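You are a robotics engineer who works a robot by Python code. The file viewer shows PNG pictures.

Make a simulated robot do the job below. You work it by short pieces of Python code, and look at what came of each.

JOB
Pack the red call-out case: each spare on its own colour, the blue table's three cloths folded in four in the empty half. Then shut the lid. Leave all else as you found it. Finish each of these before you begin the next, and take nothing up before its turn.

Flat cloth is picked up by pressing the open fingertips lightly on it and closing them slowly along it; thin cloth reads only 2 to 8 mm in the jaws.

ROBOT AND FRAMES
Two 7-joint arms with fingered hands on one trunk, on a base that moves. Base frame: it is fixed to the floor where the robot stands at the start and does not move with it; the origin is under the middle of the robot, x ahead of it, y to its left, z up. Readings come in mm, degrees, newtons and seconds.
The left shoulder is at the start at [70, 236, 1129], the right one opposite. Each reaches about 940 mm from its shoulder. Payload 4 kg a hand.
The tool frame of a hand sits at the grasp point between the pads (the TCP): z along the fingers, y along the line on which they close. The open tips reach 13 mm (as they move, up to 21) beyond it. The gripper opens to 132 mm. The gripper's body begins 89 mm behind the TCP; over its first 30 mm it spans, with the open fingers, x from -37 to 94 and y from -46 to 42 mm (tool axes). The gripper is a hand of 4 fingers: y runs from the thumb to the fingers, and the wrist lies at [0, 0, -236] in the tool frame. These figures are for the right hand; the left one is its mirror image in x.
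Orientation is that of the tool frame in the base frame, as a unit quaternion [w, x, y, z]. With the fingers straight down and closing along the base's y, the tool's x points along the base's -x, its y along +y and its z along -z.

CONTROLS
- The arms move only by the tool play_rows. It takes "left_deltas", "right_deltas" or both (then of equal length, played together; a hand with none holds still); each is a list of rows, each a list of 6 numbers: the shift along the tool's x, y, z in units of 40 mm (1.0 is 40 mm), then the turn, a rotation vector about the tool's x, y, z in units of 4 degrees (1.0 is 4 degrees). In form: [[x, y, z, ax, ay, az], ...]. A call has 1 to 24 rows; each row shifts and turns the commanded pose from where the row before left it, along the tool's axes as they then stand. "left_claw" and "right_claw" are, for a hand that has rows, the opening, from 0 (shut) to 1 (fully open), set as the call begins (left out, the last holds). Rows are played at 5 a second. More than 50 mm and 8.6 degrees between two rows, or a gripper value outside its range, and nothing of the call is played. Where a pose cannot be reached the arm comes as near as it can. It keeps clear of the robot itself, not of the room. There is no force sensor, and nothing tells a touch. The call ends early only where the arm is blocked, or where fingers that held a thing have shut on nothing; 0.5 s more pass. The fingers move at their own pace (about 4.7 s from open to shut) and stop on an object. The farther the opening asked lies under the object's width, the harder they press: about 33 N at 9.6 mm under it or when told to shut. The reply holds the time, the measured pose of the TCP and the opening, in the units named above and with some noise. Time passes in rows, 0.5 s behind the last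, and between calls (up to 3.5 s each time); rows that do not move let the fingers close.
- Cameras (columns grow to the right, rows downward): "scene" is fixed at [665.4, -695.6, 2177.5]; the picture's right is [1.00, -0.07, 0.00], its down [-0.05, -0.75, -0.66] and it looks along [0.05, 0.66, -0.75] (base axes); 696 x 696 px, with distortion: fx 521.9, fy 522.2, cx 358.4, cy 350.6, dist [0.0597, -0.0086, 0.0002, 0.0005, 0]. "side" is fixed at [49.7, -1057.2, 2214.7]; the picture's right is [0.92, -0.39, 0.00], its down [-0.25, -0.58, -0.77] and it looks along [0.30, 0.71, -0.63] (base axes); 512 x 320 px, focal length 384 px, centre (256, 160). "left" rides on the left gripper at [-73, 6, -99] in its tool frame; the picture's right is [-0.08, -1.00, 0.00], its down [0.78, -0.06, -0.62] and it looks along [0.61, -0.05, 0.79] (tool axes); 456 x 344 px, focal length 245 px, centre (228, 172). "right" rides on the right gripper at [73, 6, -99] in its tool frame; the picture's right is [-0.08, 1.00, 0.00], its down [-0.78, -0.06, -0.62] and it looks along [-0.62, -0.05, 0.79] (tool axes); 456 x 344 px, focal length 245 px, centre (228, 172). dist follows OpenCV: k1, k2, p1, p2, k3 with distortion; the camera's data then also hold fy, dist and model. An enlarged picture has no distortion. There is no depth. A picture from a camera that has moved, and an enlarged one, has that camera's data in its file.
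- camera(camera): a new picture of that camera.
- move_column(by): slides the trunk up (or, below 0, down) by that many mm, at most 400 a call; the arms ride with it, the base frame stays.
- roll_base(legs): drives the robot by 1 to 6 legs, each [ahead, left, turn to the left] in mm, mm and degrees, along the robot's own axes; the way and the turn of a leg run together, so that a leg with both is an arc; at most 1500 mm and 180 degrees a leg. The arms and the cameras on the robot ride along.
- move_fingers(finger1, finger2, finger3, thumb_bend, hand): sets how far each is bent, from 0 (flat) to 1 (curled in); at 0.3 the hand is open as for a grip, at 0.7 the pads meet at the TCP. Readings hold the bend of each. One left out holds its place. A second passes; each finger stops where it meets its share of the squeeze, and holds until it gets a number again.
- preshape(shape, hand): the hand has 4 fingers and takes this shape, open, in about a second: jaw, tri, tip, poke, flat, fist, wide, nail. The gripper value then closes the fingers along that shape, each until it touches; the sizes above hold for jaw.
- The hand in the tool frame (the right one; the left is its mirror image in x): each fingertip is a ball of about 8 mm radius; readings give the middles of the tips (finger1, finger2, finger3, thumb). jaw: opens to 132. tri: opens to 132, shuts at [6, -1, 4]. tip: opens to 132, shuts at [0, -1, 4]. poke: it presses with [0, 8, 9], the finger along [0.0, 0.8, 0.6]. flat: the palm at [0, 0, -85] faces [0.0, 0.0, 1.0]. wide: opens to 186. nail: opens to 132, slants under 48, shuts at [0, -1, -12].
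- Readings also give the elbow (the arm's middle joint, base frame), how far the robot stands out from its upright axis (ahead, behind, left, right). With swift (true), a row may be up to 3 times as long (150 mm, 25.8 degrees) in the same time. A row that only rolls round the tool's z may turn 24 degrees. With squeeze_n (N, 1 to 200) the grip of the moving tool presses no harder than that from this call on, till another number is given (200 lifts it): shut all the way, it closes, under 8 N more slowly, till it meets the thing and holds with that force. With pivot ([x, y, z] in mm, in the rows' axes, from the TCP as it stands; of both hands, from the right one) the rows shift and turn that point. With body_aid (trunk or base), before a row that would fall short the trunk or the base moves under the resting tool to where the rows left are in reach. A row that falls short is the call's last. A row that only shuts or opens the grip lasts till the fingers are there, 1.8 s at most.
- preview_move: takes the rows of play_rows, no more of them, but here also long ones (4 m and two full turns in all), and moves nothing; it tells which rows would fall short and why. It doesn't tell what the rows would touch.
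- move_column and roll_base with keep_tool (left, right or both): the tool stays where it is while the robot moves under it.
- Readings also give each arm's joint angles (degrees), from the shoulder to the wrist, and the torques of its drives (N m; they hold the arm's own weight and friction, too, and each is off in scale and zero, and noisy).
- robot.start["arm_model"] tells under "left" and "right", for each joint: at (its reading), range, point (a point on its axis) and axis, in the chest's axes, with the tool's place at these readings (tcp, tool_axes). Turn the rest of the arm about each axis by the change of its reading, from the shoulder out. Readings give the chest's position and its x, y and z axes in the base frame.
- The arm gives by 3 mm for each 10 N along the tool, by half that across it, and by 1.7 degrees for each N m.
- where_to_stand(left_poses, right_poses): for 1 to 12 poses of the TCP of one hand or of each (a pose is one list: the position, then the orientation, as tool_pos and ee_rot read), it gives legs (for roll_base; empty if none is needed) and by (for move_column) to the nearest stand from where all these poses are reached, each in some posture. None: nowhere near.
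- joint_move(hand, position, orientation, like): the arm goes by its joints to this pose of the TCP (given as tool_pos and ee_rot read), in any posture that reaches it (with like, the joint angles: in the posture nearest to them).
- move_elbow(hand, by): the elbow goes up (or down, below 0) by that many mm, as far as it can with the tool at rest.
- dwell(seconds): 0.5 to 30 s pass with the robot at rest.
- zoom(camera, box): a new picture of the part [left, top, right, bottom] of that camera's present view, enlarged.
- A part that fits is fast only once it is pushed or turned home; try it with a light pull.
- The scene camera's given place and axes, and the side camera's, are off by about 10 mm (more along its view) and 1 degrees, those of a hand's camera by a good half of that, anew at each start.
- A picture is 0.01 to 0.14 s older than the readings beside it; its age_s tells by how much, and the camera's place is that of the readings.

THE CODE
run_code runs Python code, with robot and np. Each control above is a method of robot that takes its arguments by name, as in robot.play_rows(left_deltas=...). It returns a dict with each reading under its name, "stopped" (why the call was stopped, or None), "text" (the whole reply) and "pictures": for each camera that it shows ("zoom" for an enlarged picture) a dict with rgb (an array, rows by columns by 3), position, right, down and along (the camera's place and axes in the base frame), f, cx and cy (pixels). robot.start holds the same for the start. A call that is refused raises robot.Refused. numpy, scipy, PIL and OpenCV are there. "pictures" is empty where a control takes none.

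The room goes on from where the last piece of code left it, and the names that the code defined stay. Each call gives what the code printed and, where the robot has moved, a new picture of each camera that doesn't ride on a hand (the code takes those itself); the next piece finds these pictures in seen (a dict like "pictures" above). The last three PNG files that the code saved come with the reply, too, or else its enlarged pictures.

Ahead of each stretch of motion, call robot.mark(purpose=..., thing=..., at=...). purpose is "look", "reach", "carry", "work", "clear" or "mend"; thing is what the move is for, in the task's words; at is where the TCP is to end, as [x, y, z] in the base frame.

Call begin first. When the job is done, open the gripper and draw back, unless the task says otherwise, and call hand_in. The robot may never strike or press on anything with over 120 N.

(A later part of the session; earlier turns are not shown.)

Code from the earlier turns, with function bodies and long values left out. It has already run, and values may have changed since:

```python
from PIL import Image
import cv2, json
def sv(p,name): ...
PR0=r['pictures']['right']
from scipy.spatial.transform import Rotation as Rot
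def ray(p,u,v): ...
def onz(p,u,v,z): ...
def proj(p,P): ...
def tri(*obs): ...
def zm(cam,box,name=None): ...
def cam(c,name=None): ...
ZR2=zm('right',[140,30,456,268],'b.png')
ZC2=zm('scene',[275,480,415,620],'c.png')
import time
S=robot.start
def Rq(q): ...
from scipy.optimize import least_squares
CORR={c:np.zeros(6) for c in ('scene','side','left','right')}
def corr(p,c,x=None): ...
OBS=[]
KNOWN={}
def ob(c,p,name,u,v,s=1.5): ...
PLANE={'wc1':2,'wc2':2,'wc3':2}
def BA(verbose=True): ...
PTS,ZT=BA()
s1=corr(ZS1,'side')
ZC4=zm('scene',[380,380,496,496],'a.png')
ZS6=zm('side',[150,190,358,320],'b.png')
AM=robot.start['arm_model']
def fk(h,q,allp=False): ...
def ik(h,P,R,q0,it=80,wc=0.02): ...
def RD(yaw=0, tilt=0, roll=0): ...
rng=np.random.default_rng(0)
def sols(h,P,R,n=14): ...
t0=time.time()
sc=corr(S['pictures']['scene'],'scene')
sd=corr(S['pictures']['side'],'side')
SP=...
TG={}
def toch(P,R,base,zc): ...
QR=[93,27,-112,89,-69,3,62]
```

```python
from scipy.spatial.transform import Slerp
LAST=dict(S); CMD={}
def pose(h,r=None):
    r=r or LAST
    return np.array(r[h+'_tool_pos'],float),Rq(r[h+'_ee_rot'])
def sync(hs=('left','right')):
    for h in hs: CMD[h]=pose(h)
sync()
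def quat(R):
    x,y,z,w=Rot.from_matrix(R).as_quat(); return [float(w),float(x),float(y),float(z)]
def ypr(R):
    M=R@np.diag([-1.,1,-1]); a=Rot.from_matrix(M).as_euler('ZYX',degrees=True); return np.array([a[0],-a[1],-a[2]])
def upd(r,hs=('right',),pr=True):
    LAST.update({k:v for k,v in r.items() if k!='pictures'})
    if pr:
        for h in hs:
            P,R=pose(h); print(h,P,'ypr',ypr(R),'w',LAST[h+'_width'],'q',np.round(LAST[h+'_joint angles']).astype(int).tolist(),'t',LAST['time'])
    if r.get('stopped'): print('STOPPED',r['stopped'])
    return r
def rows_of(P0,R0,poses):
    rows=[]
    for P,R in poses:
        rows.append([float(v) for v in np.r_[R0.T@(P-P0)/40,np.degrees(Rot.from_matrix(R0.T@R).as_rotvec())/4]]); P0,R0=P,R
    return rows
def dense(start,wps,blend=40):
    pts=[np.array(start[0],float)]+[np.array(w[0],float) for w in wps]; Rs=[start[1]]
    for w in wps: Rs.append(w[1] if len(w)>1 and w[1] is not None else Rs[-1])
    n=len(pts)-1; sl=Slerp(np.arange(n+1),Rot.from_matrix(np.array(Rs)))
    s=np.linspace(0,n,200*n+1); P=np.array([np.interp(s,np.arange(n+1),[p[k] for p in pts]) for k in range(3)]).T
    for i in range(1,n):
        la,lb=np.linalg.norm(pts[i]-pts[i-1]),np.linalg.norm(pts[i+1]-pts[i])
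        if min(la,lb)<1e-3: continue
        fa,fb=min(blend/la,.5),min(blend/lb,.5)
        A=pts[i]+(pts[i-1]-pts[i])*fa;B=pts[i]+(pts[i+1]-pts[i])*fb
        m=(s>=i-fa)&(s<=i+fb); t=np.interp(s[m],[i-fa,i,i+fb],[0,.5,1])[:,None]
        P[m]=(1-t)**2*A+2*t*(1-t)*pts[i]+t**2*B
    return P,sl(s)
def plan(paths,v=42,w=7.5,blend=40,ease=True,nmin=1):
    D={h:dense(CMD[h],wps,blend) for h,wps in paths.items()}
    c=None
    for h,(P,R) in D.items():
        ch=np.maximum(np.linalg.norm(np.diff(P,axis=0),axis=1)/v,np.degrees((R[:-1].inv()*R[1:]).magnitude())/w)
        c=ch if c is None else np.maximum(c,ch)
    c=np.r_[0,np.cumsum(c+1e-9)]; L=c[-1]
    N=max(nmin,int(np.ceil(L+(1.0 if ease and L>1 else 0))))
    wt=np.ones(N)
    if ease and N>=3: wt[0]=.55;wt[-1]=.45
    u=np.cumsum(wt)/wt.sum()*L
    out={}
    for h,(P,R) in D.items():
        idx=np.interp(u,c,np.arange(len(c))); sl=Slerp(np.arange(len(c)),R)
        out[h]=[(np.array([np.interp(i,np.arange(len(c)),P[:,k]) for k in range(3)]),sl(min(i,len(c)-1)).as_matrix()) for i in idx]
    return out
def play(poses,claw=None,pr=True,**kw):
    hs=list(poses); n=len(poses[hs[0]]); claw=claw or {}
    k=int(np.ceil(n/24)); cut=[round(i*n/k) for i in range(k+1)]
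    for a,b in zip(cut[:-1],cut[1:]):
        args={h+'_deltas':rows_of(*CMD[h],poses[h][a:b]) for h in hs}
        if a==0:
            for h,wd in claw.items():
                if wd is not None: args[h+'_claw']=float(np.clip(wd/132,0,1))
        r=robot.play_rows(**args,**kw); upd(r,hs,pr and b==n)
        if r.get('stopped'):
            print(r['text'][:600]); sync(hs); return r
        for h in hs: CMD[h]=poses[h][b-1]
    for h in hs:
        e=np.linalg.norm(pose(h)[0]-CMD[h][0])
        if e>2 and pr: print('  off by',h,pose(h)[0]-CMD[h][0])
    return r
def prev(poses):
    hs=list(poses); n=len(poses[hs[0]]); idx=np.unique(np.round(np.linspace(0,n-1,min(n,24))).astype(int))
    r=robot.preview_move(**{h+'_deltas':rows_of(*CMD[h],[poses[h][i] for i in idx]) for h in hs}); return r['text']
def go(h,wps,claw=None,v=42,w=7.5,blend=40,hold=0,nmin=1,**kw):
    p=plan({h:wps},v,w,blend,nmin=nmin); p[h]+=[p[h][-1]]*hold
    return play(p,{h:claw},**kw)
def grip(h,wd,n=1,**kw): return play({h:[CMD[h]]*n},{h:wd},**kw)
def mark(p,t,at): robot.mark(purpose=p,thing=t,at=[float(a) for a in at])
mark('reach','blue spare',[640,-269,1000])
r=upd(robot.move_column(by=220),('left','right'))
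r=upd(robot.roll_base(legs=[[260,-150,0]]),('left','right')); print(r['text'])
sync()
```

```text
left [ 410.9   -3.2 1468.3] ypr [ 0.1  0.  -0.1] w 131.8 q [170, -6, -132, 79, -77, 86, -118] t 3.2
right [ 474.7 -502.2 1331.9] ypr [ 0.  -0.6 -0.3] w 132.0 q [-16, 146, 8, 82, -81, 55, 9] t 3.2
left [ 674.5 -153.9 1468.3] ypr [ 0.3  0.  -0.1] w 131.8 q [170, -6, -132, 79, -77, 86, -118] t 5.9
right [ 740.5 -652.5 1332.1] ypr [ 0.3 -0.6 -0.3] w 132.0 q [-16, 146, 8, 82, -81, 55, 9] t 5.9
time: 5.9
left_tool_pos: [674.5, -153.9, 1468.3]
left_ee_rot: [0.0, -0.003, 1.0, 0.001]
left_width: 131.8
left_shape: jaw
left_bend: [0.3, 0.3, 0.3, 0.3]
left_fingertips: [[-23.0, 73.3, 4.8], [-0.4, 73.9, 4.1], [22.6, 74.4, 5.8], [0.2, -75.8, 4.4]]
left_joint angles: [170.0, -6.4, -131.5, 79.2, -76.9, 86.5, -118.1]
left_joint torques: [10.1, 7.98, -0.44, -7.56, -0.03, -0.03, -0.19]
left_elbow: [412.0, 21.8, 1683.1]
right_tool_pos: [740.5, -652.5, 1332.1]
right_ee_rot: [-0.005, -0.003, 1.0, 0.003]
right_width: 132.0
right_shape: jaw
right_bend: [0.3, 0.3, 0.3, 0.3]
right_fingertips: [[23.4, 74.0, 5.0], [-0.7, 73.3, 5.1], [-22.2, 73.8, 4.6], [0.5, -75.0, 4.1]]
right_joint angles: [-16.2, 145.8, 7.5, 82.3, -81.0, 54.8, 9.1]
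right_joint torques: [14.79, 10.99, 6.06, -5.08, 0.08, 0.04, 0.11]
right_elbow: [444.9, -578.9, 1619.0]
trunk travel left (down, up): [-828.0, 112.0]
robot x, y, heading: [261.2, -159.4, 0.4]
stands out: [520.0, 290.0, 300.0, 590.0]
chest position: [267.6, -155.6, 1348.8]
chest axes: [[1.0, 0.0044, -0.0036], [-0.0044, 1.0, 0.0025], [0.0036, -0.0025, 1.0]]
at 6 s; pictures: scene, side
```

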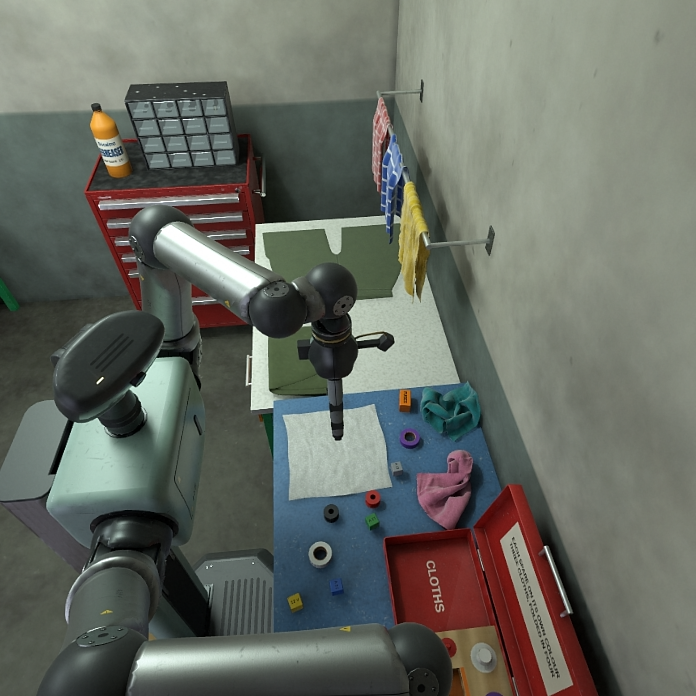

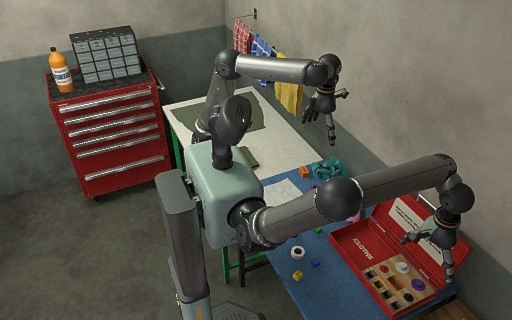

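```python
PR1=cam('right','a.png')
u,v=proj(corr(PR1,'right'),[890,-490,893]); print(u,v)
ZR4=zm('right',[u-76,v-57,u+76,v+57],'b.png')
def chest(P,R):
    A=np.array(LAST['chest axes']).T; return A.T@(np.array(P,float)-LAST['chest position']),A.T@R
Pt=np.array([650,-275,1000.]);Rt=RD(5)
q,e,m=ik('right',*chest(Pt,Rt),QR);print(q,e,m)
mark('reach','blue spare',Pt)
r=upd(robot.joint_move(hand='right',position=Pt.tolist(),orientation=quat(Rt),like=q.tolist())); sync(); print(r['right_elbow'])
PR2=cam('right','c.png')
```

```text
304.50982696801094 98.88508558809518
[ 105.2   30.1 -115.2  128.1  -68.4   -0.1   90.4] 2.3749700579436806e-13 15.641094614819764
right [ 650.  -275.3  999.9] ypr [ 4.7 -0.1 -0.2] w 132.0 q [104, 31, -114, 128, -70, 0, 90] t 11.6
[641.1, -540.1, 1413.0]
at 12 s; pictures: scene, side, a.png, b.png, c.png
```

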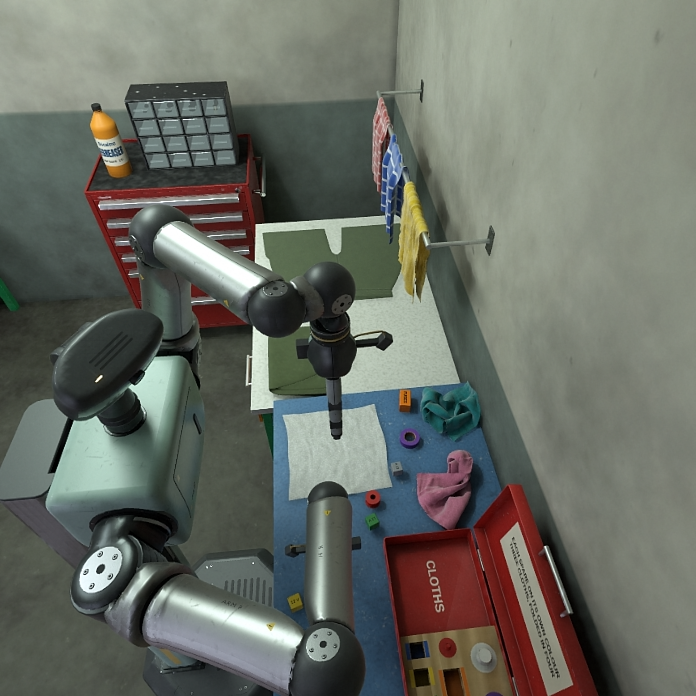

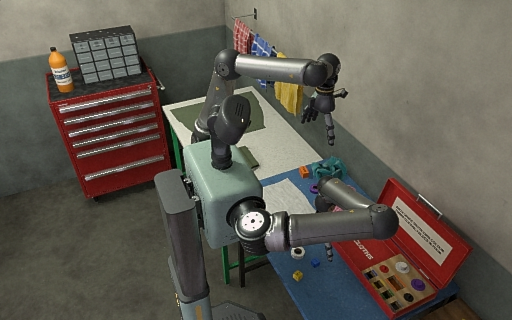

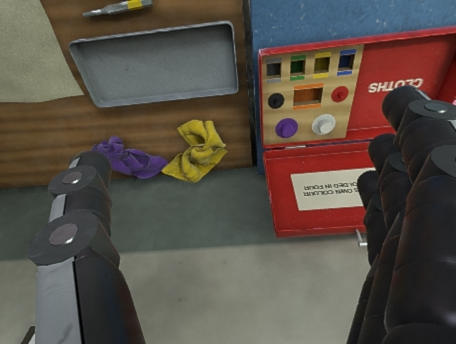

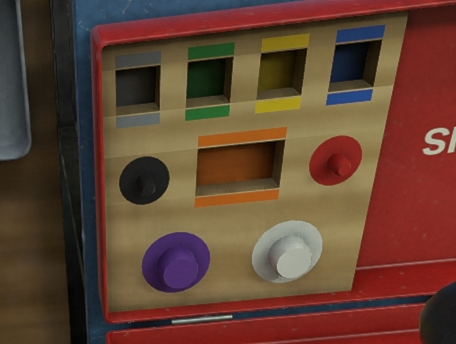

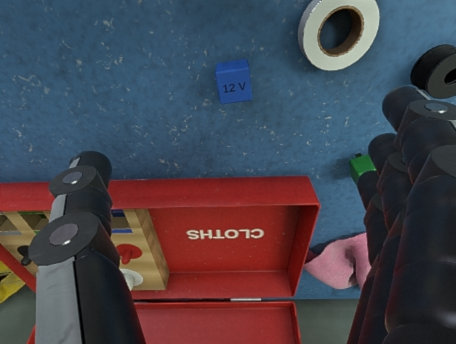

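```python
SZ={'right':(456,344),'left':(456,344),'scene':(696,696),'side':(512,320)}
def hires(c,k=4,box=None):
    W,H=SZ[c]; tw,th=W//k,H//k
    x0,y0,x1,y1=box or (0,0,W,H)
    nx=int(np.ceil((x1-x0)/tw));ny=int(np.ceil((y1-y0)/th))
    x0=int(max(0,min(x0,W-nx*tw)));y0=int(max(0,min(y0,H-ny*th)))
    img=np.zeros((ny*H,nx*W,3),np.uint8); ps=[]
    for j in range(ny):
        for i in range(nx):
            p=zm(c,[x0+i*tw,y0+j*th,x0+(i+1)*tw,y0+(j+1)*th]); img[j*H:(j+1)*H,i*W:(i+1)*W]=p['rgb']; ps.append(p)
    q=dict(ps[0]); q['rgb']=img; q['cam']=c
    for key in ('position','right','down','along'): q[key]=np.mean([p[key] for p in ps],0)
    q['spread']=np.ptp([p['position'] for p in ps],axis=0)
    q['offs']=[(round(p['cx']-ps[0]['cx'],1),round(p['cy']-ps[0]['cy'],1)) for p in ps]
    return q
def crop(p,box,s=1,name=None):
    x0,y0,x1,y1=[int(b) for b in box]; x0=max(x0,0);y0=max(y0,0); q=dict(p); im=p['rgb'][y0:y1,x0:x1]
    if s!=1: im=cv2.resize(im,None,fx=s,fy=s,interpolation=cv2.INTER_CUBIC if s>1 else cv2.INTER_AREA)
    q['rgb']=im;q['f']=p['f']*s;q['cx']=(p['cx']-x0)*s;q['cy']=(p['cy']-y0)*s
    if name: sv(q,name)
    return q
t0=time.time();HR2=hires('right',4);print(time.time()-t0,HR2['spread'],HR2['offs'],HR2['f'],HR2['cx'],HR2['cy'])
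A1=crop(HR2,[800,0,1824,500],1,'a.png')
A2=crop(HR2,[400,650,1424,1376],1,'b.png')
```

```text
3.882343053817749 [0. 0. 0.] [(0.0, 0.0), (-456.0, 0.0), (-912.0, 0.0), (-1368.0, 0.0), (0.0, -344.0), (-456.0, -344.0), (-912.0, -344.0), (-1368.0, -344.0), (0.0, -688.0), (-456.0, -688.0), (-912.0, -688.0), (-1368.0, -688.0), (0.0, -1032.0), (-456.0, -1032.0), (-912.0, -1032.0), (-1368.0, -1032.0)] 980.5 912.0 688.0
at 12 s; pictures: a.png, b.png
```

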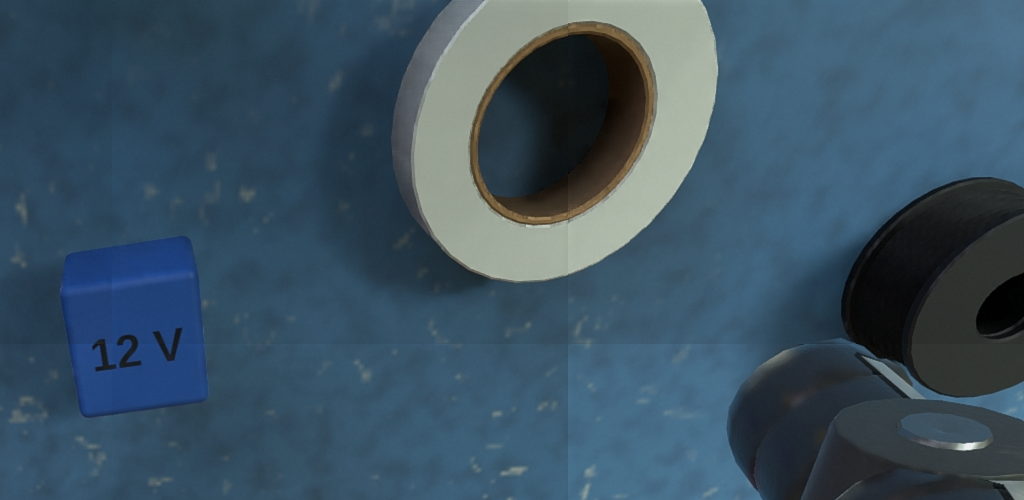

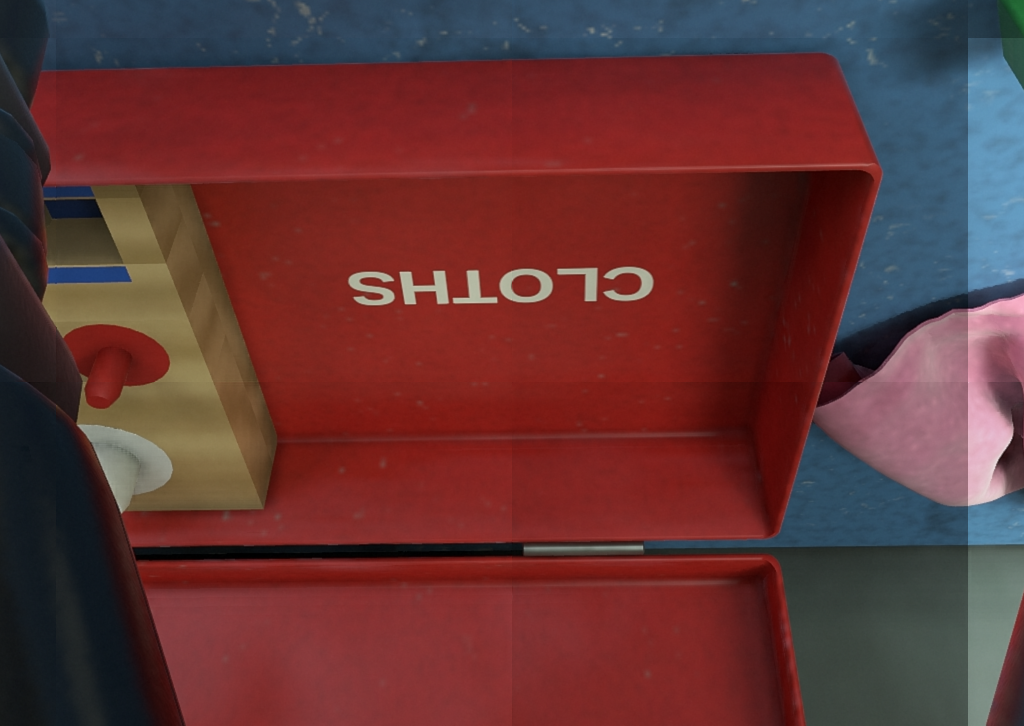

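```python
def ortho(p,x0,x1,y0,y1,z,res=0.5):
    # image: columns = +x, rows = -y
    xs=np.arange(x0,x1,res);ys=np.arange(y1,y0,-res);X,Y=np.meshgrid(xs,ys)
    uv=proj(p,np.stack([X,Y,np.full_like(X,z)],-1)).astype(np.float32)-0.5
    return cv2.remap(p['rgb'],uv[...,0],uv[...,1],cv2.INTER_CUBIC)
def feat(im):
    g=im[...,0].astype(np.float32); f=cv2.GaussianBlur(g,(0,0),1.2)/(cv2.GaussianBlur(g,(0,0),8)+5)-1
    b=cv2.GaussianBlur(im.astype(np.float32),(0,0),4); m=(b[...,2]>b[...,0]*1.35)&(b[...,1]>b[...,0]*1.2)&(b[...,2]>55)&(b[...,2]<b[...,1]*1.6)
    return f,m
def speck(ca,pa,cb,pb,box,tag,z=None,sr=24,pw=30,thr=.6,sa=1.5,sb=1.5,nmax=14):
    z=z or ZT; a=corr(pa,ca);b=corr(pb,cb);res=.5
    fa,ma=feat(ortho(a,*box,z));fb,mb=feat(ortho(b,*box,z));out=[]
    for i in range(pw+sr,fa.shape[0]-pw-sr,50):
        for j in range(pw+sr,fa.shape[1]-pw-sr,50):
            if ma[i-pw:i+pw,j-pw:j+pw].mean()<.98 or mb[i-pw:i+pw,j-pw:j+pw].mean()<.9: continue
            M=cv2.matchTemplate(fb[i-pw-sr:i+pw+sr,j-pw-sr:j+pw+sr],fa[i-pw:i+pw,j-pw:j+pw],cv2.TM_CCOEFF_NORMED)
            _,mx,_,(dj,di)=cv2.minMaxLoc(M)
            if mx<thr or not(0<dj<2*sr and 0<di<2*sr): continue
            sj=(M[di,dj-1]-M[di,dj+1])/(2*(M[di,dj-1]-2*mx+M[di,dj+1]));si=(M[di-1,dj]-M[di+1,dj])/(2*(M[di-1,dj]-2*mx+M[di+1,dj]))
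            Pa=np.array([box[0]+j*res,box[3]-i*res,z]);d=np.array([(dj+sj-sr)*res,-(di+si-sr)*res,0])
            out.append((mx,Pa,d))
    out=sorted(out,key=lambda o:-o[0])[:nmax]
    for k,(mx,Pa,d) in enumerate(out):
        if tag:
            n='%s%d'%(tag,k);ob(ca,pa,n,*proj(a,Pa),sa);ob(cb,pb,n,*proj(b,Pa+d),sb);PLANE[n]=0
    print(tag,len(out),np.median([o[2] for o in out],0) if out else None,np.std([o[2] for o in out],0) if out else None)
    return out
HC=hires('scene',4,(260,348,608,696))
speck('right',HR2,'scene',ZC2,(540,780,-340,-60),'sA',sa=2.5)
speck('right',HR2,'right',ZR2,(500,800,-620,-300),'sB',sa=2.5,sb=1,sr=30,thr=.5)
speck('right',HR2,'scene',HC,(500,800,-520,-300),'sC',sa=2.5,sb=1)
ob('right',A2,'caseNW',879,168,3);ob('right',A2,'caseNE',778,538,3);ob('right',A2,'redpeg',99,400,3);ob('right',A2,'traycorner',264,509,2.5);ob('right',A2,'blueA',131,281,2.5);ob('right',A1,'white',564,123,4)
for n,u,v in [('redpeg',340,163),('whitepeg',292,263),('traycorner',352,290),('blueA',371,100),('blueB',326,105),('purplepeg',175,273),('caseSW',93,31),('caseSE',102,322)]: ob('right',ZR4,n,u,v,2)
PTS,ZT=BA(False); print(CORR,ZT); print({k:v for k,v in PTS.items() if k[0]!='s'})
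```

```text
sA 14 [-0.7 -2.1  0. ] [0.4 0.8 0. ]
sB 14 [2.6 1.2 0. ] [0.5 0.4 0. ]
sC 11 [-1.  -9.1  0. ] [0.1 0.4 0. ]
{'scene': array([8.4, 7.4, 8.3, 1.2, 0.1, 0.4]), 'side': array([-4.4,  4.3, -1.3,  0.3,  0.1,  0.1]), 'left': array([ 0.,  0.,  0.,  0., -0., -0.]), 'right': array([-4. ,  6.6, -3.1,  0.1, -0. , -0. ])} 862.0079464127683
{'blueA': array([ 838.3, -400.9,  901.6]), 'blueB': array([ 840.1, -429.9,  900.2]), 'caseNE': array([ 983.8, -169.2,  914.9]), 'caseNW': array([ 770.8, -178.3,  915.3]), 'caseSE': array([1000.4, -584.9,  911. ]), 'caseSW': array([ 776.5, -592.4,  921.6]), 'gray': array([828.1,  22.8, 898. ]), 'lf1': array([ 433.4,   70.1, 1243.3]), 'lf3': array([ 386.4,   72.8, 1243.7]), 'lth': array([ 410. ,  -79.1, 1243.4]), 'pinkc': array([883.7,  12.5, 870.2]), 'purple': array([879.3, 122.4, 885.8]), 'purplepeg': array([ 957.1, -529.5,  915.7]), 'redpeg': array([ 879.2, -417.5,  917.1]), 'rth': array([ 472.7, -574.8, 1108.7]), 'tealc': array([1010.4,  114.1,  857.6]), 'tealc2': array([1086.8,  305.7,  892.3]), 'traycorner': array([ 990.6, -380.7,  900. ]), 'wc1': array([509.6, 243.2, 864. ]), 'wc2': array([791.1, 262. , 864.1]), 'wc3': array([812.3, -18.6, 864. ]), 'white': array([ 610.9, -186.7,  877.5]), 'whitepeg': array([ 952.8, -438.1,  917.9])}
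at 12 s; pictures: 047_zoom.png, 048_zoom.png, 049_zoom.png
```

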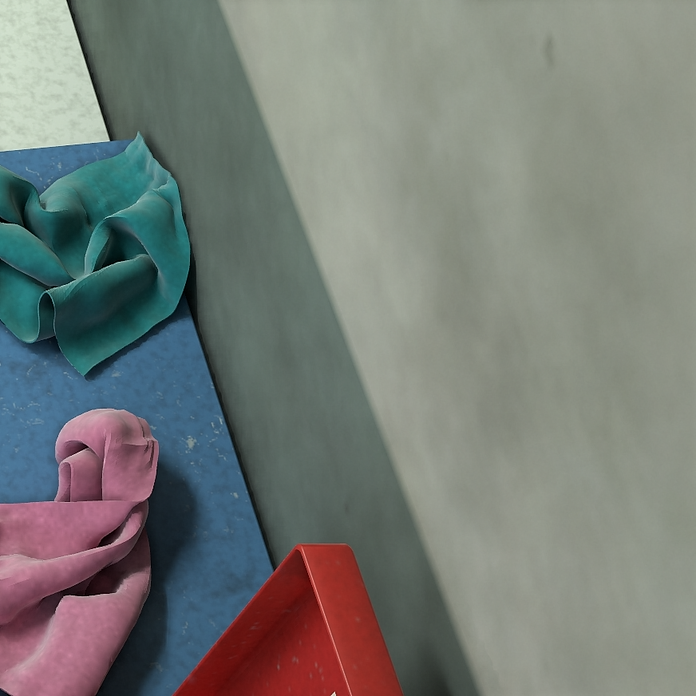

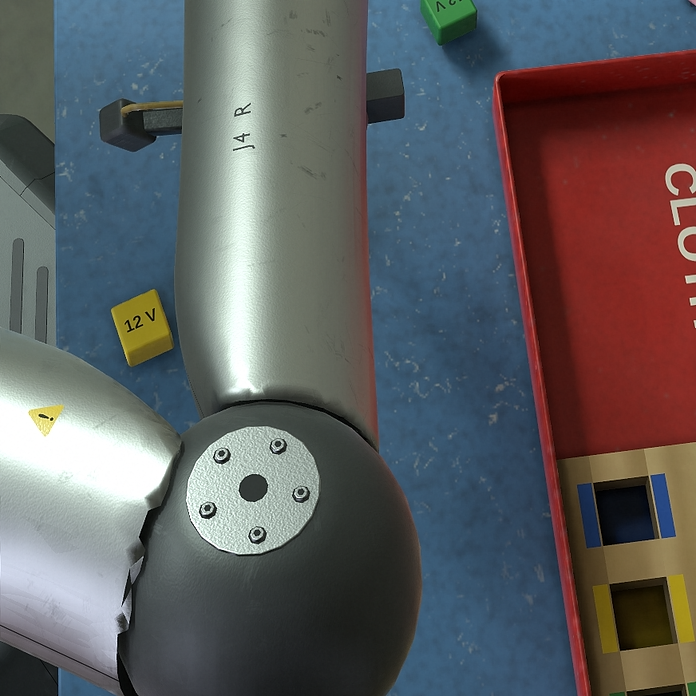

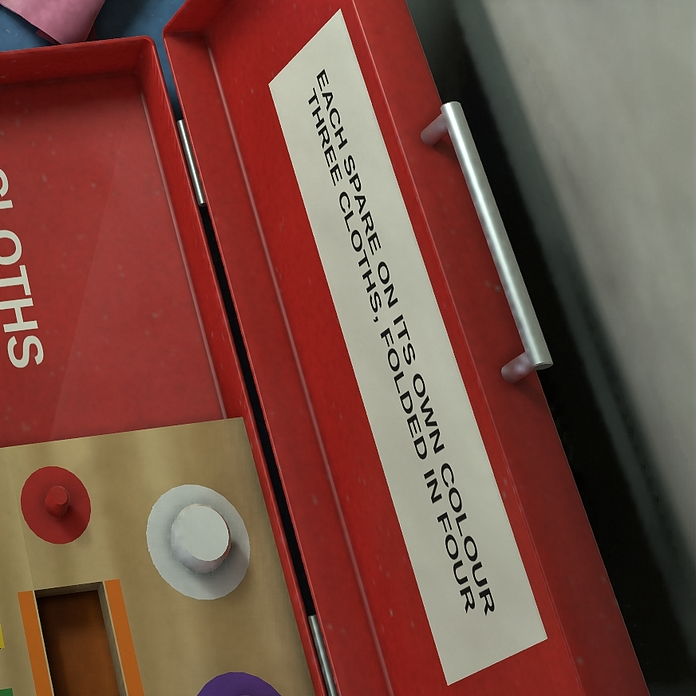

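```python
def tips(h):
    P,R=pose(h); return np.array(LAST[h+'_fingertips'])@R.T+P
def draw_balls(p,c,T,r=8,x=None,col=(255,255,0)):
    q=corr(p,c,x); im=p['rgb'].copy()
    for C in T:
        d=C-q['position'];D=np.linalg.norm(d);d=d/D;a=np.cross(d,[0,0,1.]);a/=np.linalg.norm(a);b=np.cross(d,a)
        t=np.linspace(0,2*np.pi,40)[:,None]; rr=r/np.sqrt(1-(r/D)**2)
        for uv in proj(q,C+rr*(np.cos(t)*a+np.sin(t)*b)): cv2.circle(im,(int(uv[0]),int(uv[1])),1,col,-1)
    o=dict(p);o['rgb']=im;return o
T=tips('right')
b1=zm('right',[48,135,124,192]);b2=zm('right',[340,75,456,215])
def gam(p,g=.6):
    q=dict(p);q['rgb']=(255*(p['rgb']/255.)**g).astype(np.uint8);return q
B=draw_balls(gam(HR2),'right',T,x=np.zeros(6)); B=draw_balls(B,'right',T,col=(255,0,0))
B1=crop(B,[200,540,520,800],2,'a.png');B2=crop(B,[1380,300,1824,860],1.5,'b.png')
```

```text
at 12 s; pictures: a.png, b.png
```

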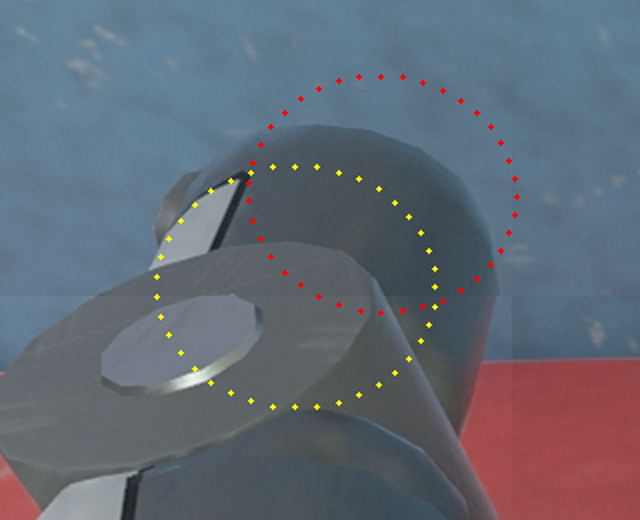

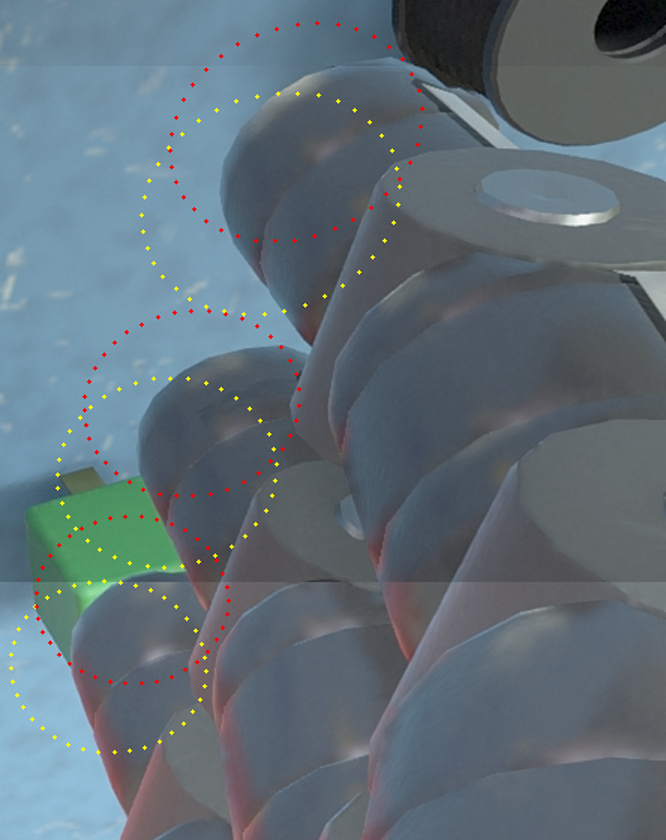

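```python
from scipy.sparse import lil_matrix
TIPOBS=[]
def tipob(h,p,Tt,u,v,s):
    P,R=pose(h); TIPOBS.append((h,{k:w for k,w in p.items() if k!='rgb'},P+R@np.array(Tt,float),u,v,s))
tipob('right',B1,[0,-75.5,4],353,249,10)
for Tt,u,v in [([23,74,5],352,176),([0,74,5],250,443),([-23,74,5],172,655)]: tipob('right',B2,Tt,u,v,8)
def skey(c,p): return (c,)+tuple(np.round(p['position']).astype(int)) if c in('left','right') else None
STA={}
def BA(verbose=False):
    names=sorted({o[2] for o in OBS}); idx={n:i for i,n in enumerate(names)}
    X0=[KNOWN[n][0] if n in KNOWN else PTS[n] if n in PTS else tri(*[(corr(o[1],o[0]),o[3],o[4]) for o in OBS if o[2]==n])[0] for n in names]
    cams=list(CORR); st=sorted({skey(o[0],o[1]) for o in OBS}-{None}); si={k:i for i,k in enumerate(st)}; n0=25+6*len(st)
    pri={'scene':[8,8,12,.8,.8,.8],'side':[8,8,12,.8,.8,.8],'left':[4,4,5,.5,.5,.5],'right':[4,4,5,.5,.5,.5]}
    G={}
    for o in OBS: G.setdefault((o[0],tuple(o[1]['position']),o[1]['f'],o[1]['cx'],o[1]['cy']),[]).append(o)
    G=[(g[0][0],g[0][1],si.get(skey(g[0][0],g[0][1])),np.array([idx[o[2]] for o in g]),np.array([o[3:5] for o in g],float),np.array([o[5] for o in g])[:,None]) for g in G.values()]
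    def f(x):
        C={c:x[6*i:6*i+6] for i,c in enumerate(cams)}; E=x[25:n0].reshape(-1,6); X=x[n0:].reshape(-1,3); r=[]
        for c,p,k,ii,uv,s in G: r.append(((proj(corr(p,c,C[c]+(E[k] if k is not None else 0)),X[ii])-uv)/s).ravel())
        for c,p,T,u,v,s in TIPOBS: r.append((proj(corr(p,c,C[c]),T)-[u,v])/s)
        for c in cams: r.append(C[c]/pri[c])
        r.append((E/[2,2,2,.2,.2,.2]).ravel())
        for n,(P,s) in KNOWN.items():
            if n in idx: r.append((X[idx[n]]-P)/s)
        r.append(np.array([(X[idx[n]][2]-h-x[24])/(1.0 if h else .5) for n,h in PLANE.items() if n in idx]))
        return np.concatenate(r)
    x0=np.r_[np.concatenate([CORR[c] for c in cams]),ZT,np.zeros(6*len(st)),np.ravel(X0)]
    s=least_squares(f,x0,loss='soft_l1',f_scale=2,max_nfev=30)
    for i,c in enumerate(cams): CORR[c]=s.x[6*i:6*i+6]
    for k in st: STA[k]=s.x[25+6*si[k]:31+6*si[k]]
    X=s.x[n0:].reshape(-1,3); cov=np.linalg.inv(s.jac.T@s.jac)
    print({c:np.round(v,2).tolist() for c,v in CORR.items()},'table %.1f +- %.1f'%(s.x[24],cov[24,24]**.5),'rms',np.sqrt(np.mean(s.fun**2)))
    if verbose: print({k:np.round(v,2).tolist() for k,v in STA.items()})
    return {n:X[idx[n]] for n in names},s.x[24]
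PTS,ZT=BA(True); print({k:v for k,v in PTS.items() if k[0]!='s'})
a1=corr(A1,'right');c2=corr(ZC2,'scene')
for a,b in [((61,291),(281,557)),((200,272),(272,496)),((209,401),(328,486)),((81,418),(338,544))]: print(tri((a1,*a),(c2,*b)))
```

```text
{'scene': [2.49, 5.29, 1.76, 1.15, 0.48, 0.22], 'side': [-7.14, 1.47, -6.55, 0.11, 0.24, -0.09], 'left': [-0.0, 0.0, -0.0, -0.0, -0.0, -0.0], 'right': [-3.67, 1.05, 1.96, -0.58, -0.41, -0.34]} table 853.1 +- 2.6 rms 1.0361954138049438
{('right', np.int64(401), np.int64(-496), np.int64(1212)): [-3.21, -2.08, -5.67, -0.16, 0.05, -0.59], ('right', np.int64(576), np.int64(-276), np.int64(1099)): [1.89, 2.33, 0.09, 0.13, -0.16, 0.35], ('right', np.int64(667), np.int64(-648), np.int64(1432)): [3.03, 0.6, 1.56, -0.07, 0.13, 0.07]}
{'blueA': array([ 844.1, -402.9,  896.4]), 'blueB': array([ 846. , -432.2,  895.5]), 'caseNE': array([ 991.2, -169.6,  910.5]), 'caseNW': array([ 776.5, -177.5,  908.3]), 'caseSE': array([1003.6, -587.9,  913.9]), 'caseSW': array([ 781.6, -596.7,  919.5]), 'gray': array([835. ,  25.5, 890.5]), 'lf1': array([ 434.6,   69.8, 1242.8]), 'lf3': array([ 386.7,   72.2, 1243.1]), 'lth': array([ 410.8,  -79.7, 1242.6]), 'pinkc': array([891.5,  15.4, 862.1]), 'purple': array([887.3, 127. , 876.9]), 'purplepeg': array([ 961.4, -532.2,  916.5]), 'redpeg': array([ 885. , -419.6,  913.2]), 'rth': array([ 474. , -577.1, 1108.2]), 'tealc': array([1020.6,  119.4,  847.5]), 'tealc2': array([1099.1,  315.4,  880.1]), 'traycorner': array([ 997.4, -382.8,  897.1]), 'wc1': array([513.9, 247.4, 855.1]), 'wc2': array([798.2, 267.3, 855.2]), 'wc3': array([819.4, -15.8, 855.1]), 'white': array([ 614.7, -186.5,  871.3]), 'whitepeg': array([ 958.9, -440.9,  915.8])}
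(array([ 640. , -289.5,  894.2]), [2.3, 2.3])
(array([ 637. , -261. ,  891.2]), [2.7, 2.7])
(array([ 664.4, -257.3,  888.5]), [2.1, 2.1])
(array([ 667.2, -285.6,  892.8]), [2.4, 2.4])
at 12 s; pictures: none, as the robot has not moved
```

```python
z4=corr(ZR4,'right',CORR['right']+STA[skey('right',ZR4)])
o=ortho(z4,760,1020,-610,-370,897,.3);Image.fromarray(o).save('a.png')
print('rim',[onz(z4,u,v,915) for u,v in [(102,45),(107,313),(400,12)]])
print('pocket gray',[onz(z4,u,v,897) for u,v in [(115,70),(160,66),(159,110),(116,114)]])
print('pocket blue',[onz(z4,u,v,897) for u,v in [(335,44),(382,39),(373,86),(328,90)]])
a1=corr(A1,'right');Pq=np.array([onz(a1,u,v,891) for u,v in [(61,291),(200,272),(209,401),(81,418)]]);print(Pq,Pq.mean(0))
def sq(Pq):
    c=Pq.mean(0);d=np.roll(Pq,-1,0)-Pq;a=np.degrees(np.angle(np.sum(np.exp(4j*np.arctan2(d[:,1],d[:,0]))))/4);return c,a,np.linalg.norm(d,axis=1)
c,a,l=sq(Pq);print(c,a,l)
mark('reach','blue spare',[c[0],c[1],886])
go('right',[([c[0],c[1],930],RD(a))],claw=50,v=20,hold=8)
HR3=hires('right',4);A3=crop(HR3,[400,200,1424,900],1,'b.png')
```

```text
rim [array([ 791. , -591.9,  915. ]), array([ 995.2, -585.1,  915. ]), array([ 785.1, -404.5,  915. ])]
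pocket gray [array([ 811.8, -580.8,  897. ]), array([ 811.4, -550.3,  897. ]), array([ 840.8, -549.2,  897. ]), array([ 841.4, -579.4,  897. ])]
pocket blue [array([ 805.8, -434.2,  897. ]), array([ 804.9, -403.6,  897. ]), array([ 835. , -402.4,  897. ]), array([ 835.5, -432.9,  897. ])]
[[ 639.1 -291.1  891. ]
 [ 635.2 -263.   891. ]
 [ 662.1 -259.4  891. ]
 [ 666.2 -287.4  891. ]] [ 650.6 -275.2  891. ]
[ 650.6 -275.2  891. ] 7.934970964253793 [28.4 27.2 28.3 27.4]
right [ 650.1 -274.7  930. ] ypr [ 8.3 -0.   0.2] w 49.9 q [96, 28, -119, 123, -65, -9, 83] t 14.2
at 14 s; pictures: scene, side, a.png, b.png
```

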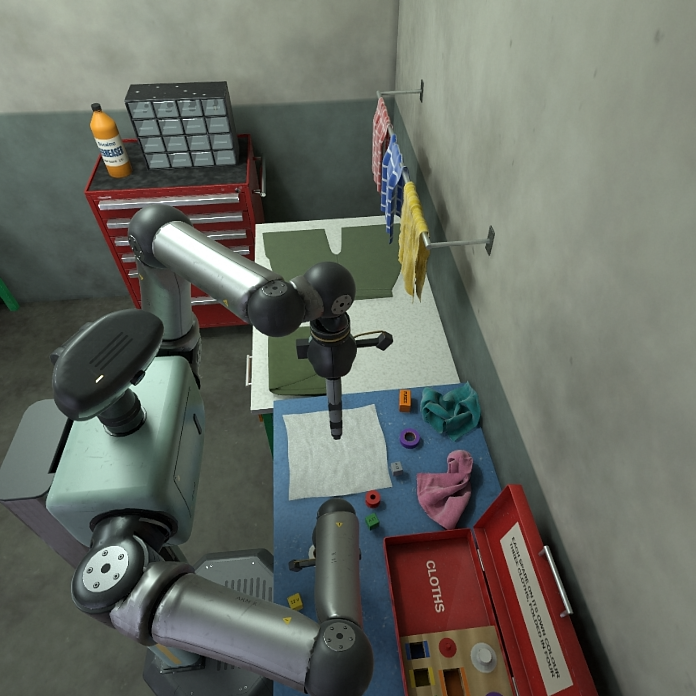

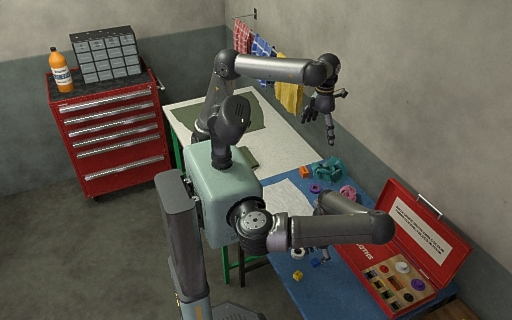

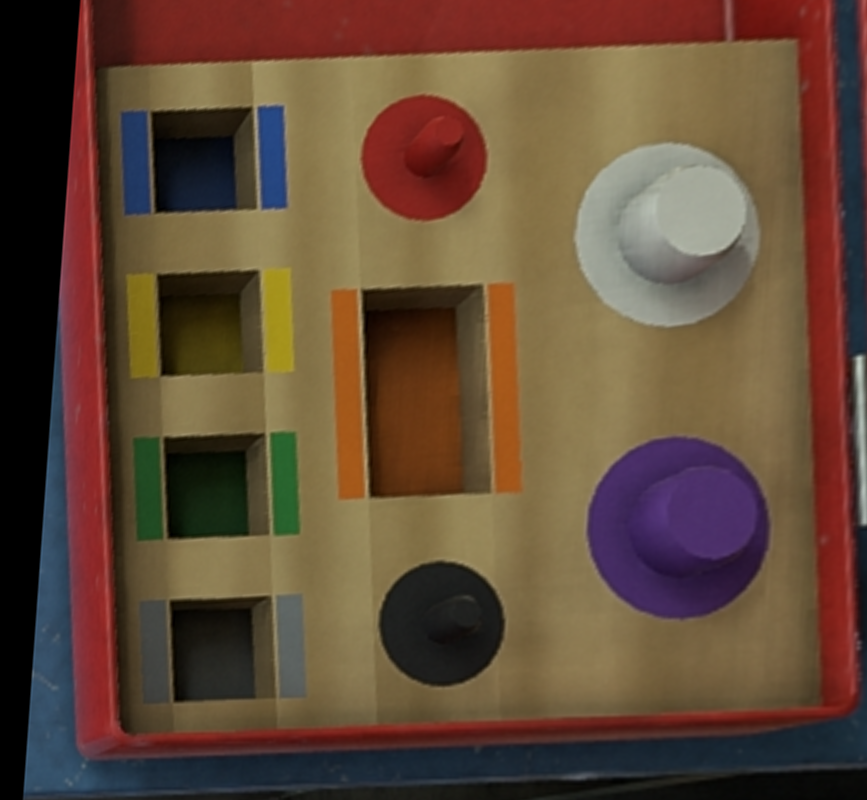

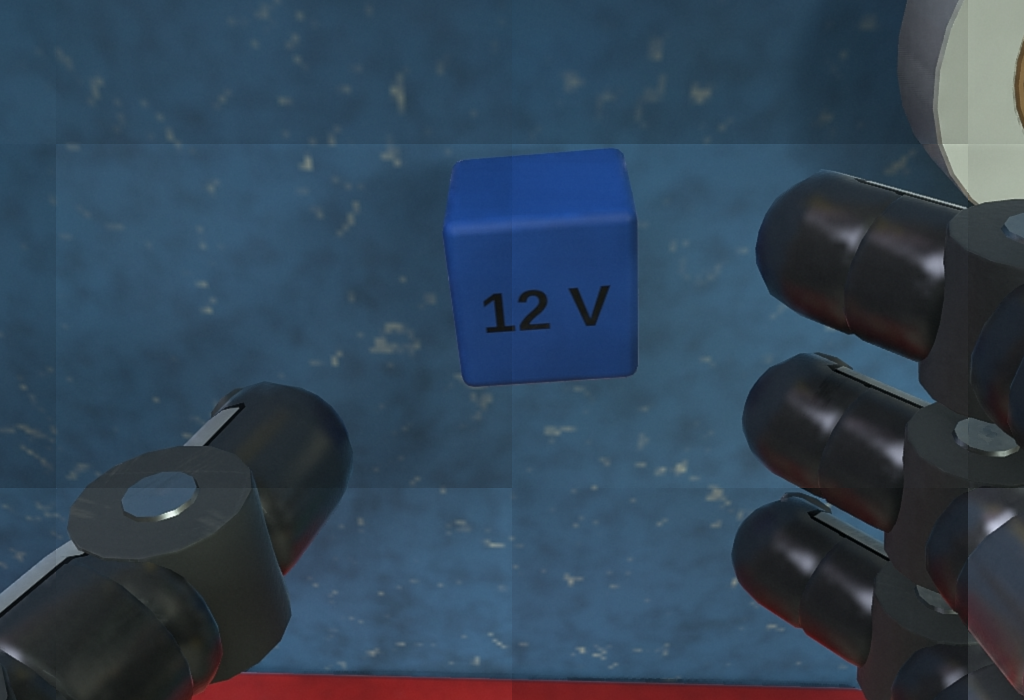

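```python
print(LAST['right_fingertips'],LAST['right_bend'])
sil={3:[(268,383),(300,388),(330,403),(347,428),(352,455),(346,485)],0:[(828,171),(785,193),(762,222),(756,252),(765,285),(795,312)],1:[(815,353),(775,366),(750,394),(743,422),(750,452),(775,480)],2:[(790,497),(755,512),(737,535),(732,558),(742,585),(765,608)]}
Tt=np.array(LAST['right_fingertips']);Tt[:,0]=[23,0,-23,0];Tt[:3,1:]=Tt[:3,1:].mean(0)
P,R=pose('right')
for i,pts in sil.items():
    D=np.array([ray(A3,u,v)[1] for u,v in pts]); n=np.linalg.lstsq(D,np.ones(len(D)),rcond=None)[0]; ang=np.arccos(1/np.linalg.norm(n)); n/=np.linalg.norm(n)
    uv=proj(A3,A3['position']+100*n); C=P+R@Tt[i]
    print(i,uv,'r',np.sin(ang)*np.linalg.norm(C-corr(A3,'right')['position']),'pred',proj(corr(A3,'right'),C))
    tipob('right',A3,Tt[i],*uv,4)
speck('right',HR3,'right',HR2,(540,780,-480,-130),'sD',sa=1.5,sb=1.5,nmax=25)
PTS,ZT=BA(True)
a1=corr(A1,'right');a3=corr(A3,'right')
for a,b in [((61,291),(444,228)),((200,272),(637,212)),((209,401),(638,375)),((81,418),(463,387))]: print(tri((a1,*a),(a3,*b)))
for z in (888,891,894): print(sq(np.array([onz(a3,u,v,z) for u,v in [(444,228),(637,212),(638,375),(463,387)]])))
```

```text
[[22.4, 32.9, 5.1], [-0.2, 33.3, 5.2], [-23.2, 32.9, 4.8], [-0.3, -34.1, 2.1]] [0.55, 0.55, 0.55, 0.55]
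3 [279.4 455.5] r 9.156546167999526 pred [284.4 457.1]
0 [830.5 246.8] r 8.027991301107406 pred [836.4 241.4]
1 [813.7 422.5] r 8.655333472687378 pred [813. 412.]
2 [793.6 556.5] r 8.29177600807279 pred [794.5 547.2]
sD 25 [-0.2  0.1  0. ] [0.4 0.5 0. ]
{'scene': [4.02, 4.73, 2.71, 1.09, 0.37, 0.25], 'side': [-6.13, 0.65, -5.81, 0.06, 0.18, -0.07], 'left': [0.0, -0.0, 0.0, 0.0, -0.0, 0.0], 'right': [-3.1, 0.73, 2.22, -0.51, -0.53, -0.32]} table 853.2 +- 2.0 rms 0.9062090317050636
{('right', np.int64(401), np.int64(-496), np.int64(1212)): [-3.38, -1.89, -6.56, -0.18, 0.07, -0.69], ('right', np.int64(576), np.int64(-276), np.int64(1099)): [1.18, 2.04, -0.61, 0.13, -0.09, 0.26], ('right', np.int64(667), np.int64(-648), np.int64(1432)): [3.26, 0.53, 1.36, -0.07, 0.16, 0.06], ('right', np.int64(576), np.int64(-280), np.int64(1029)): [0.66, 0.61, 1.18, -0.01, -0.06, 0.17]}
(array([ 638.2, -290.7,  892.1]), [0.2, 0.2])
(array([ 635.1, -262.6,  889.2]), [0.1, 0.1])
(array([ 660.5, -259.2,  893.2]), [0.3, 0.3])
(array([ 664.6, -287. ,  893.5]), [0.2, 0.2])
(array([ 651.8, -274.5,  888. ]), np.float64(8.512517253638288), array([28.9, 28.4, 29.3, 28.3]))
(array([ 650.3, -274.7,  891. ]), np.float64(8.512517253638311), array([28.2, 27.8, 28.7, 27.7]))
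(array([ 648.7, -274.8,  894. ]), np.float64(8.512517253638258), array([27.6, 27.2, 28. , 27.1]))
at 14 s; pictures: none, as the robot has not moved
```

```python
Rg=RD(8.5);Pg=np.array([650,-274.3,889.5])
mark('reach','blue spare',Pg)
go('right',[(Pg,Rg)],v=18)
grip('right',21,n=3,squeeze_n=15); print(LAST['right_fingertips'])
G0=hires('right',4,(171,86,285,172)); sv(G0,'a.png')
assert 23<LAST['right_width']<31
mark('carry','blue spare',[820.3,-418.3,912])
go('right',[([650,-274.3,990],Rg),([820.3,-418.3,985],RD(2.1))],blend=60)
print(LAST['right_fingertips'])
HR4=hires('right',4);A4=crop(HR4,[400,200,1424,1000],1,'b.png')
```

```text
right [ 649.6 -274.3  889.2] ypr [ 8.7 -0.2  0.1] w 50.2 q [91, 27, -122, 118, -62, -13, 79] t 15.4
right [ 649.6 -274.3  889.6] ypr [ 8.7 -0.1  0.1] w 23.8 q [91, 27, -121, 119, -62, -13, 80] t 17.2
[[23.6, 13.6, 3.4], [-0.4, 23.5, 4.4], [-22.9, 14.2, 3.0], [-0.3, -16.8, 0.3]]
right [ 820.8 -417.3  986.1] ypr [2.7 0.1 0.3] w 22.4 q [104, 39, -122, 94, -67, 9, 51] t 19.5
[[23.1, 15.4, 4.8], [-0.4, 22.1, 6.2], [-22.9, 15.9, 3.1], [-0.5, -19.9, 3.0]]
at 19 s; pictures: scene, side, a.png, b.png
```

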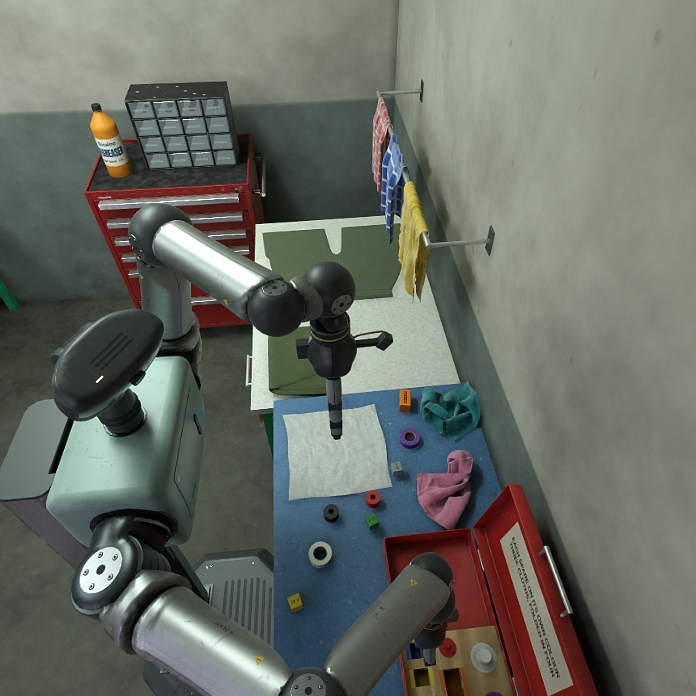

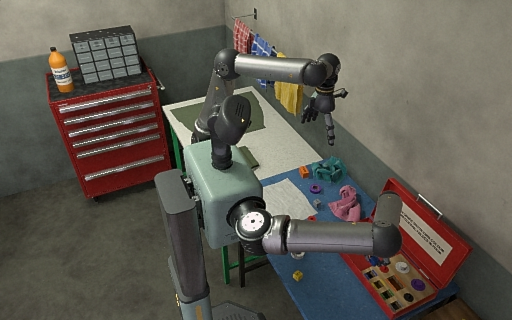

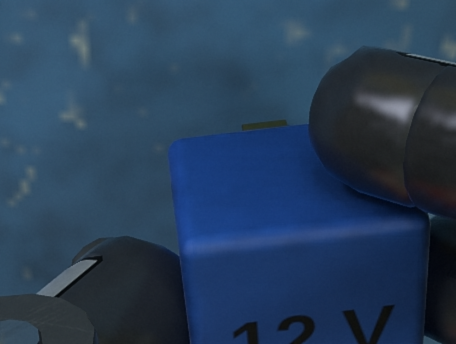

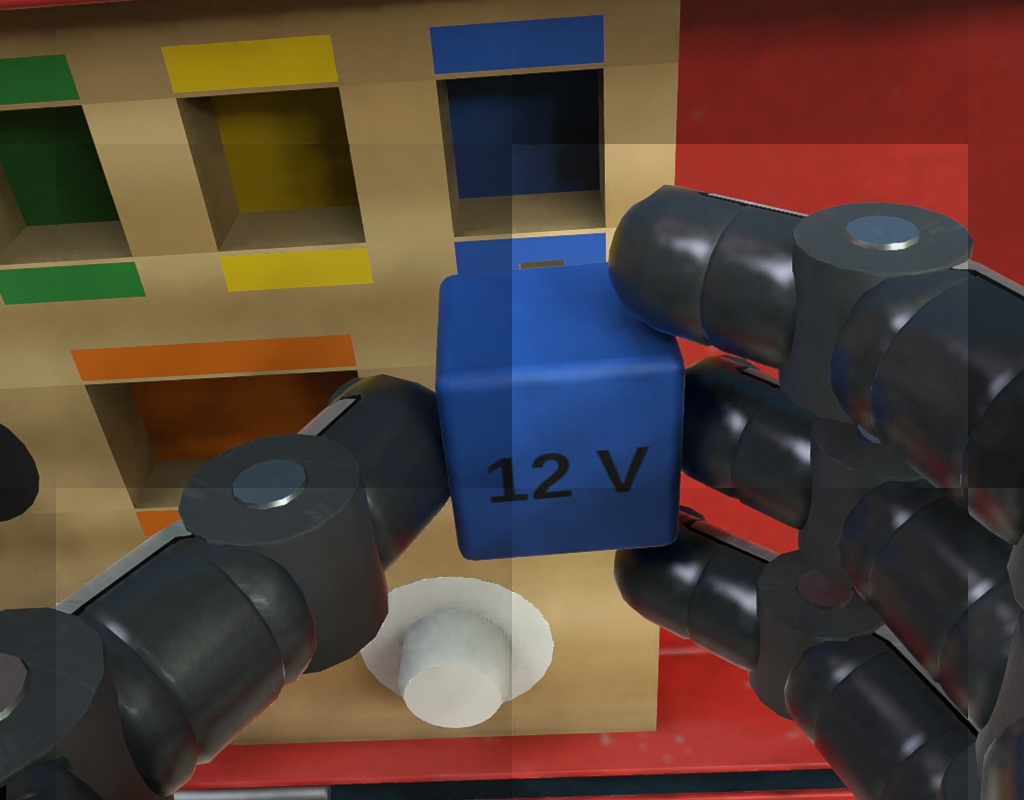

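```python
def intool(h,X):
    P,R=pose(h); return (np.array(X)-P)@R
a4=corr(A4,'right')
pk=[(438,81),(604,69),(604,228),(454,236)];pk2=[(178,99),(338,87),(366,243),(221,251)]
for z in (890,894,898):
    print(z,sq(np.array([onz(a4,u,v,z) for u,v in pk])),sq(np.array([onz(a4,u,v,z) for u,v in pk2])))
top=[(436,383),(684,365),(680,546),(461,561)]
for z in (986,988,990):
    print(z,sq(np.array([onz(a4,u,v,z) for u,v in top])))
ob('right',A4,'traycorner',657,730,2);ob('right',A4,'whitepeg',452,696,3)
PTS,ZT=BA(True);print(PTS['traycorner'],PTS['whitepeg'],PTS['blueA'])
A5=crop(HR4,[0,0,1824,700],.6,'a.png')
```

```text
890 (array([ 818.9, -420.6,  890. ]), np.float64(1.853581932273652), array([31.4, 31.7, 31.4, 31.3])) (array([ 820.9, -470.9,  890. ]), np.float64(2.412044096220049), array([31.3, 31.9, 31.2, 31.5]))
894 (array([ 817.4, -420.6,  894. ]), np.float64(1.8535819322736822), array([30.8, 31. , 30.7, 30.7])) (array([ 819.4, -469.8,  894. ]), np.float64(2.4120440962200393), array([30.6, 31.2, 30.5, 30.9]))
898 (array([ 815.9, -420.5,  898. ]), np.float64(1.8535819322736602), array([30.1, 30.3, 30.1, 30. ])) (array([ 817.9, -468.7,  898. ]), np.float64(2.4120440962200145), array([30. , 30.6, 29.9, 30.2]))
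986 (array([ 823.5, -415.3,  986. ]), np.float64(3.380077695413928), array([28.9, 28.2, 29.5, 28.5]))
988 (array([ 821.9, -415.4,  988. ]), np.float64(3.380077695413992), array([28.3, 27.6, 28.9, 28. ]))
990 (array([ 820.4, -415.4,  990. ]), np.float64(3.3800776954138905), array([27.7, 27. , 28.3, 27.4]))
{'scene': [4.04, 5.71, 2.96, 1.11, 0.38, 0.34], 'side': [-5.9, 0.48, -5.51, 0.05, 0.19, 0.02], 'left': [-0.0, -0.0, -0.0, -0.0, -0.0, -0.0], 'right': [-3.0, 0.88, 2.21, -0.44, -0.57, -0.3]} table 853.0 +- 1.9 rms 0.9006070993300178
{('right', np.int64(401), np.int64(-496), np.int64(1212)): [-3.56, -2.12, -6.76, -0.16, 0.07, -0.67], ('right', np.int64(576), np.int64(-276), np.int64(1099)): [0.92, 1.63, -0.7, 0.14, -0.1, 0.29], ('right', np.int64(667), np.int64(-648), np.int64(1432)): [3.06, 0.27, 1.36, -0.04, 0.14, 0.05], ('right', np.int64(576), np.int64(-280), np.int64(1029)): [0.42, 0.08, 1.0, -0.0, -0.07, 0.2], ('right', np.int64(746), np.int64(-415), np.int64(1085)): [0.89, 1.47, 0.12, -0.05, 0.02, -0.02]}
[ 995.4 -383.6  896.2] [ 956.7 -441.9  914.9] [ 842.2 -403.7  895.9]
at 19 s; pictures: a.png
```

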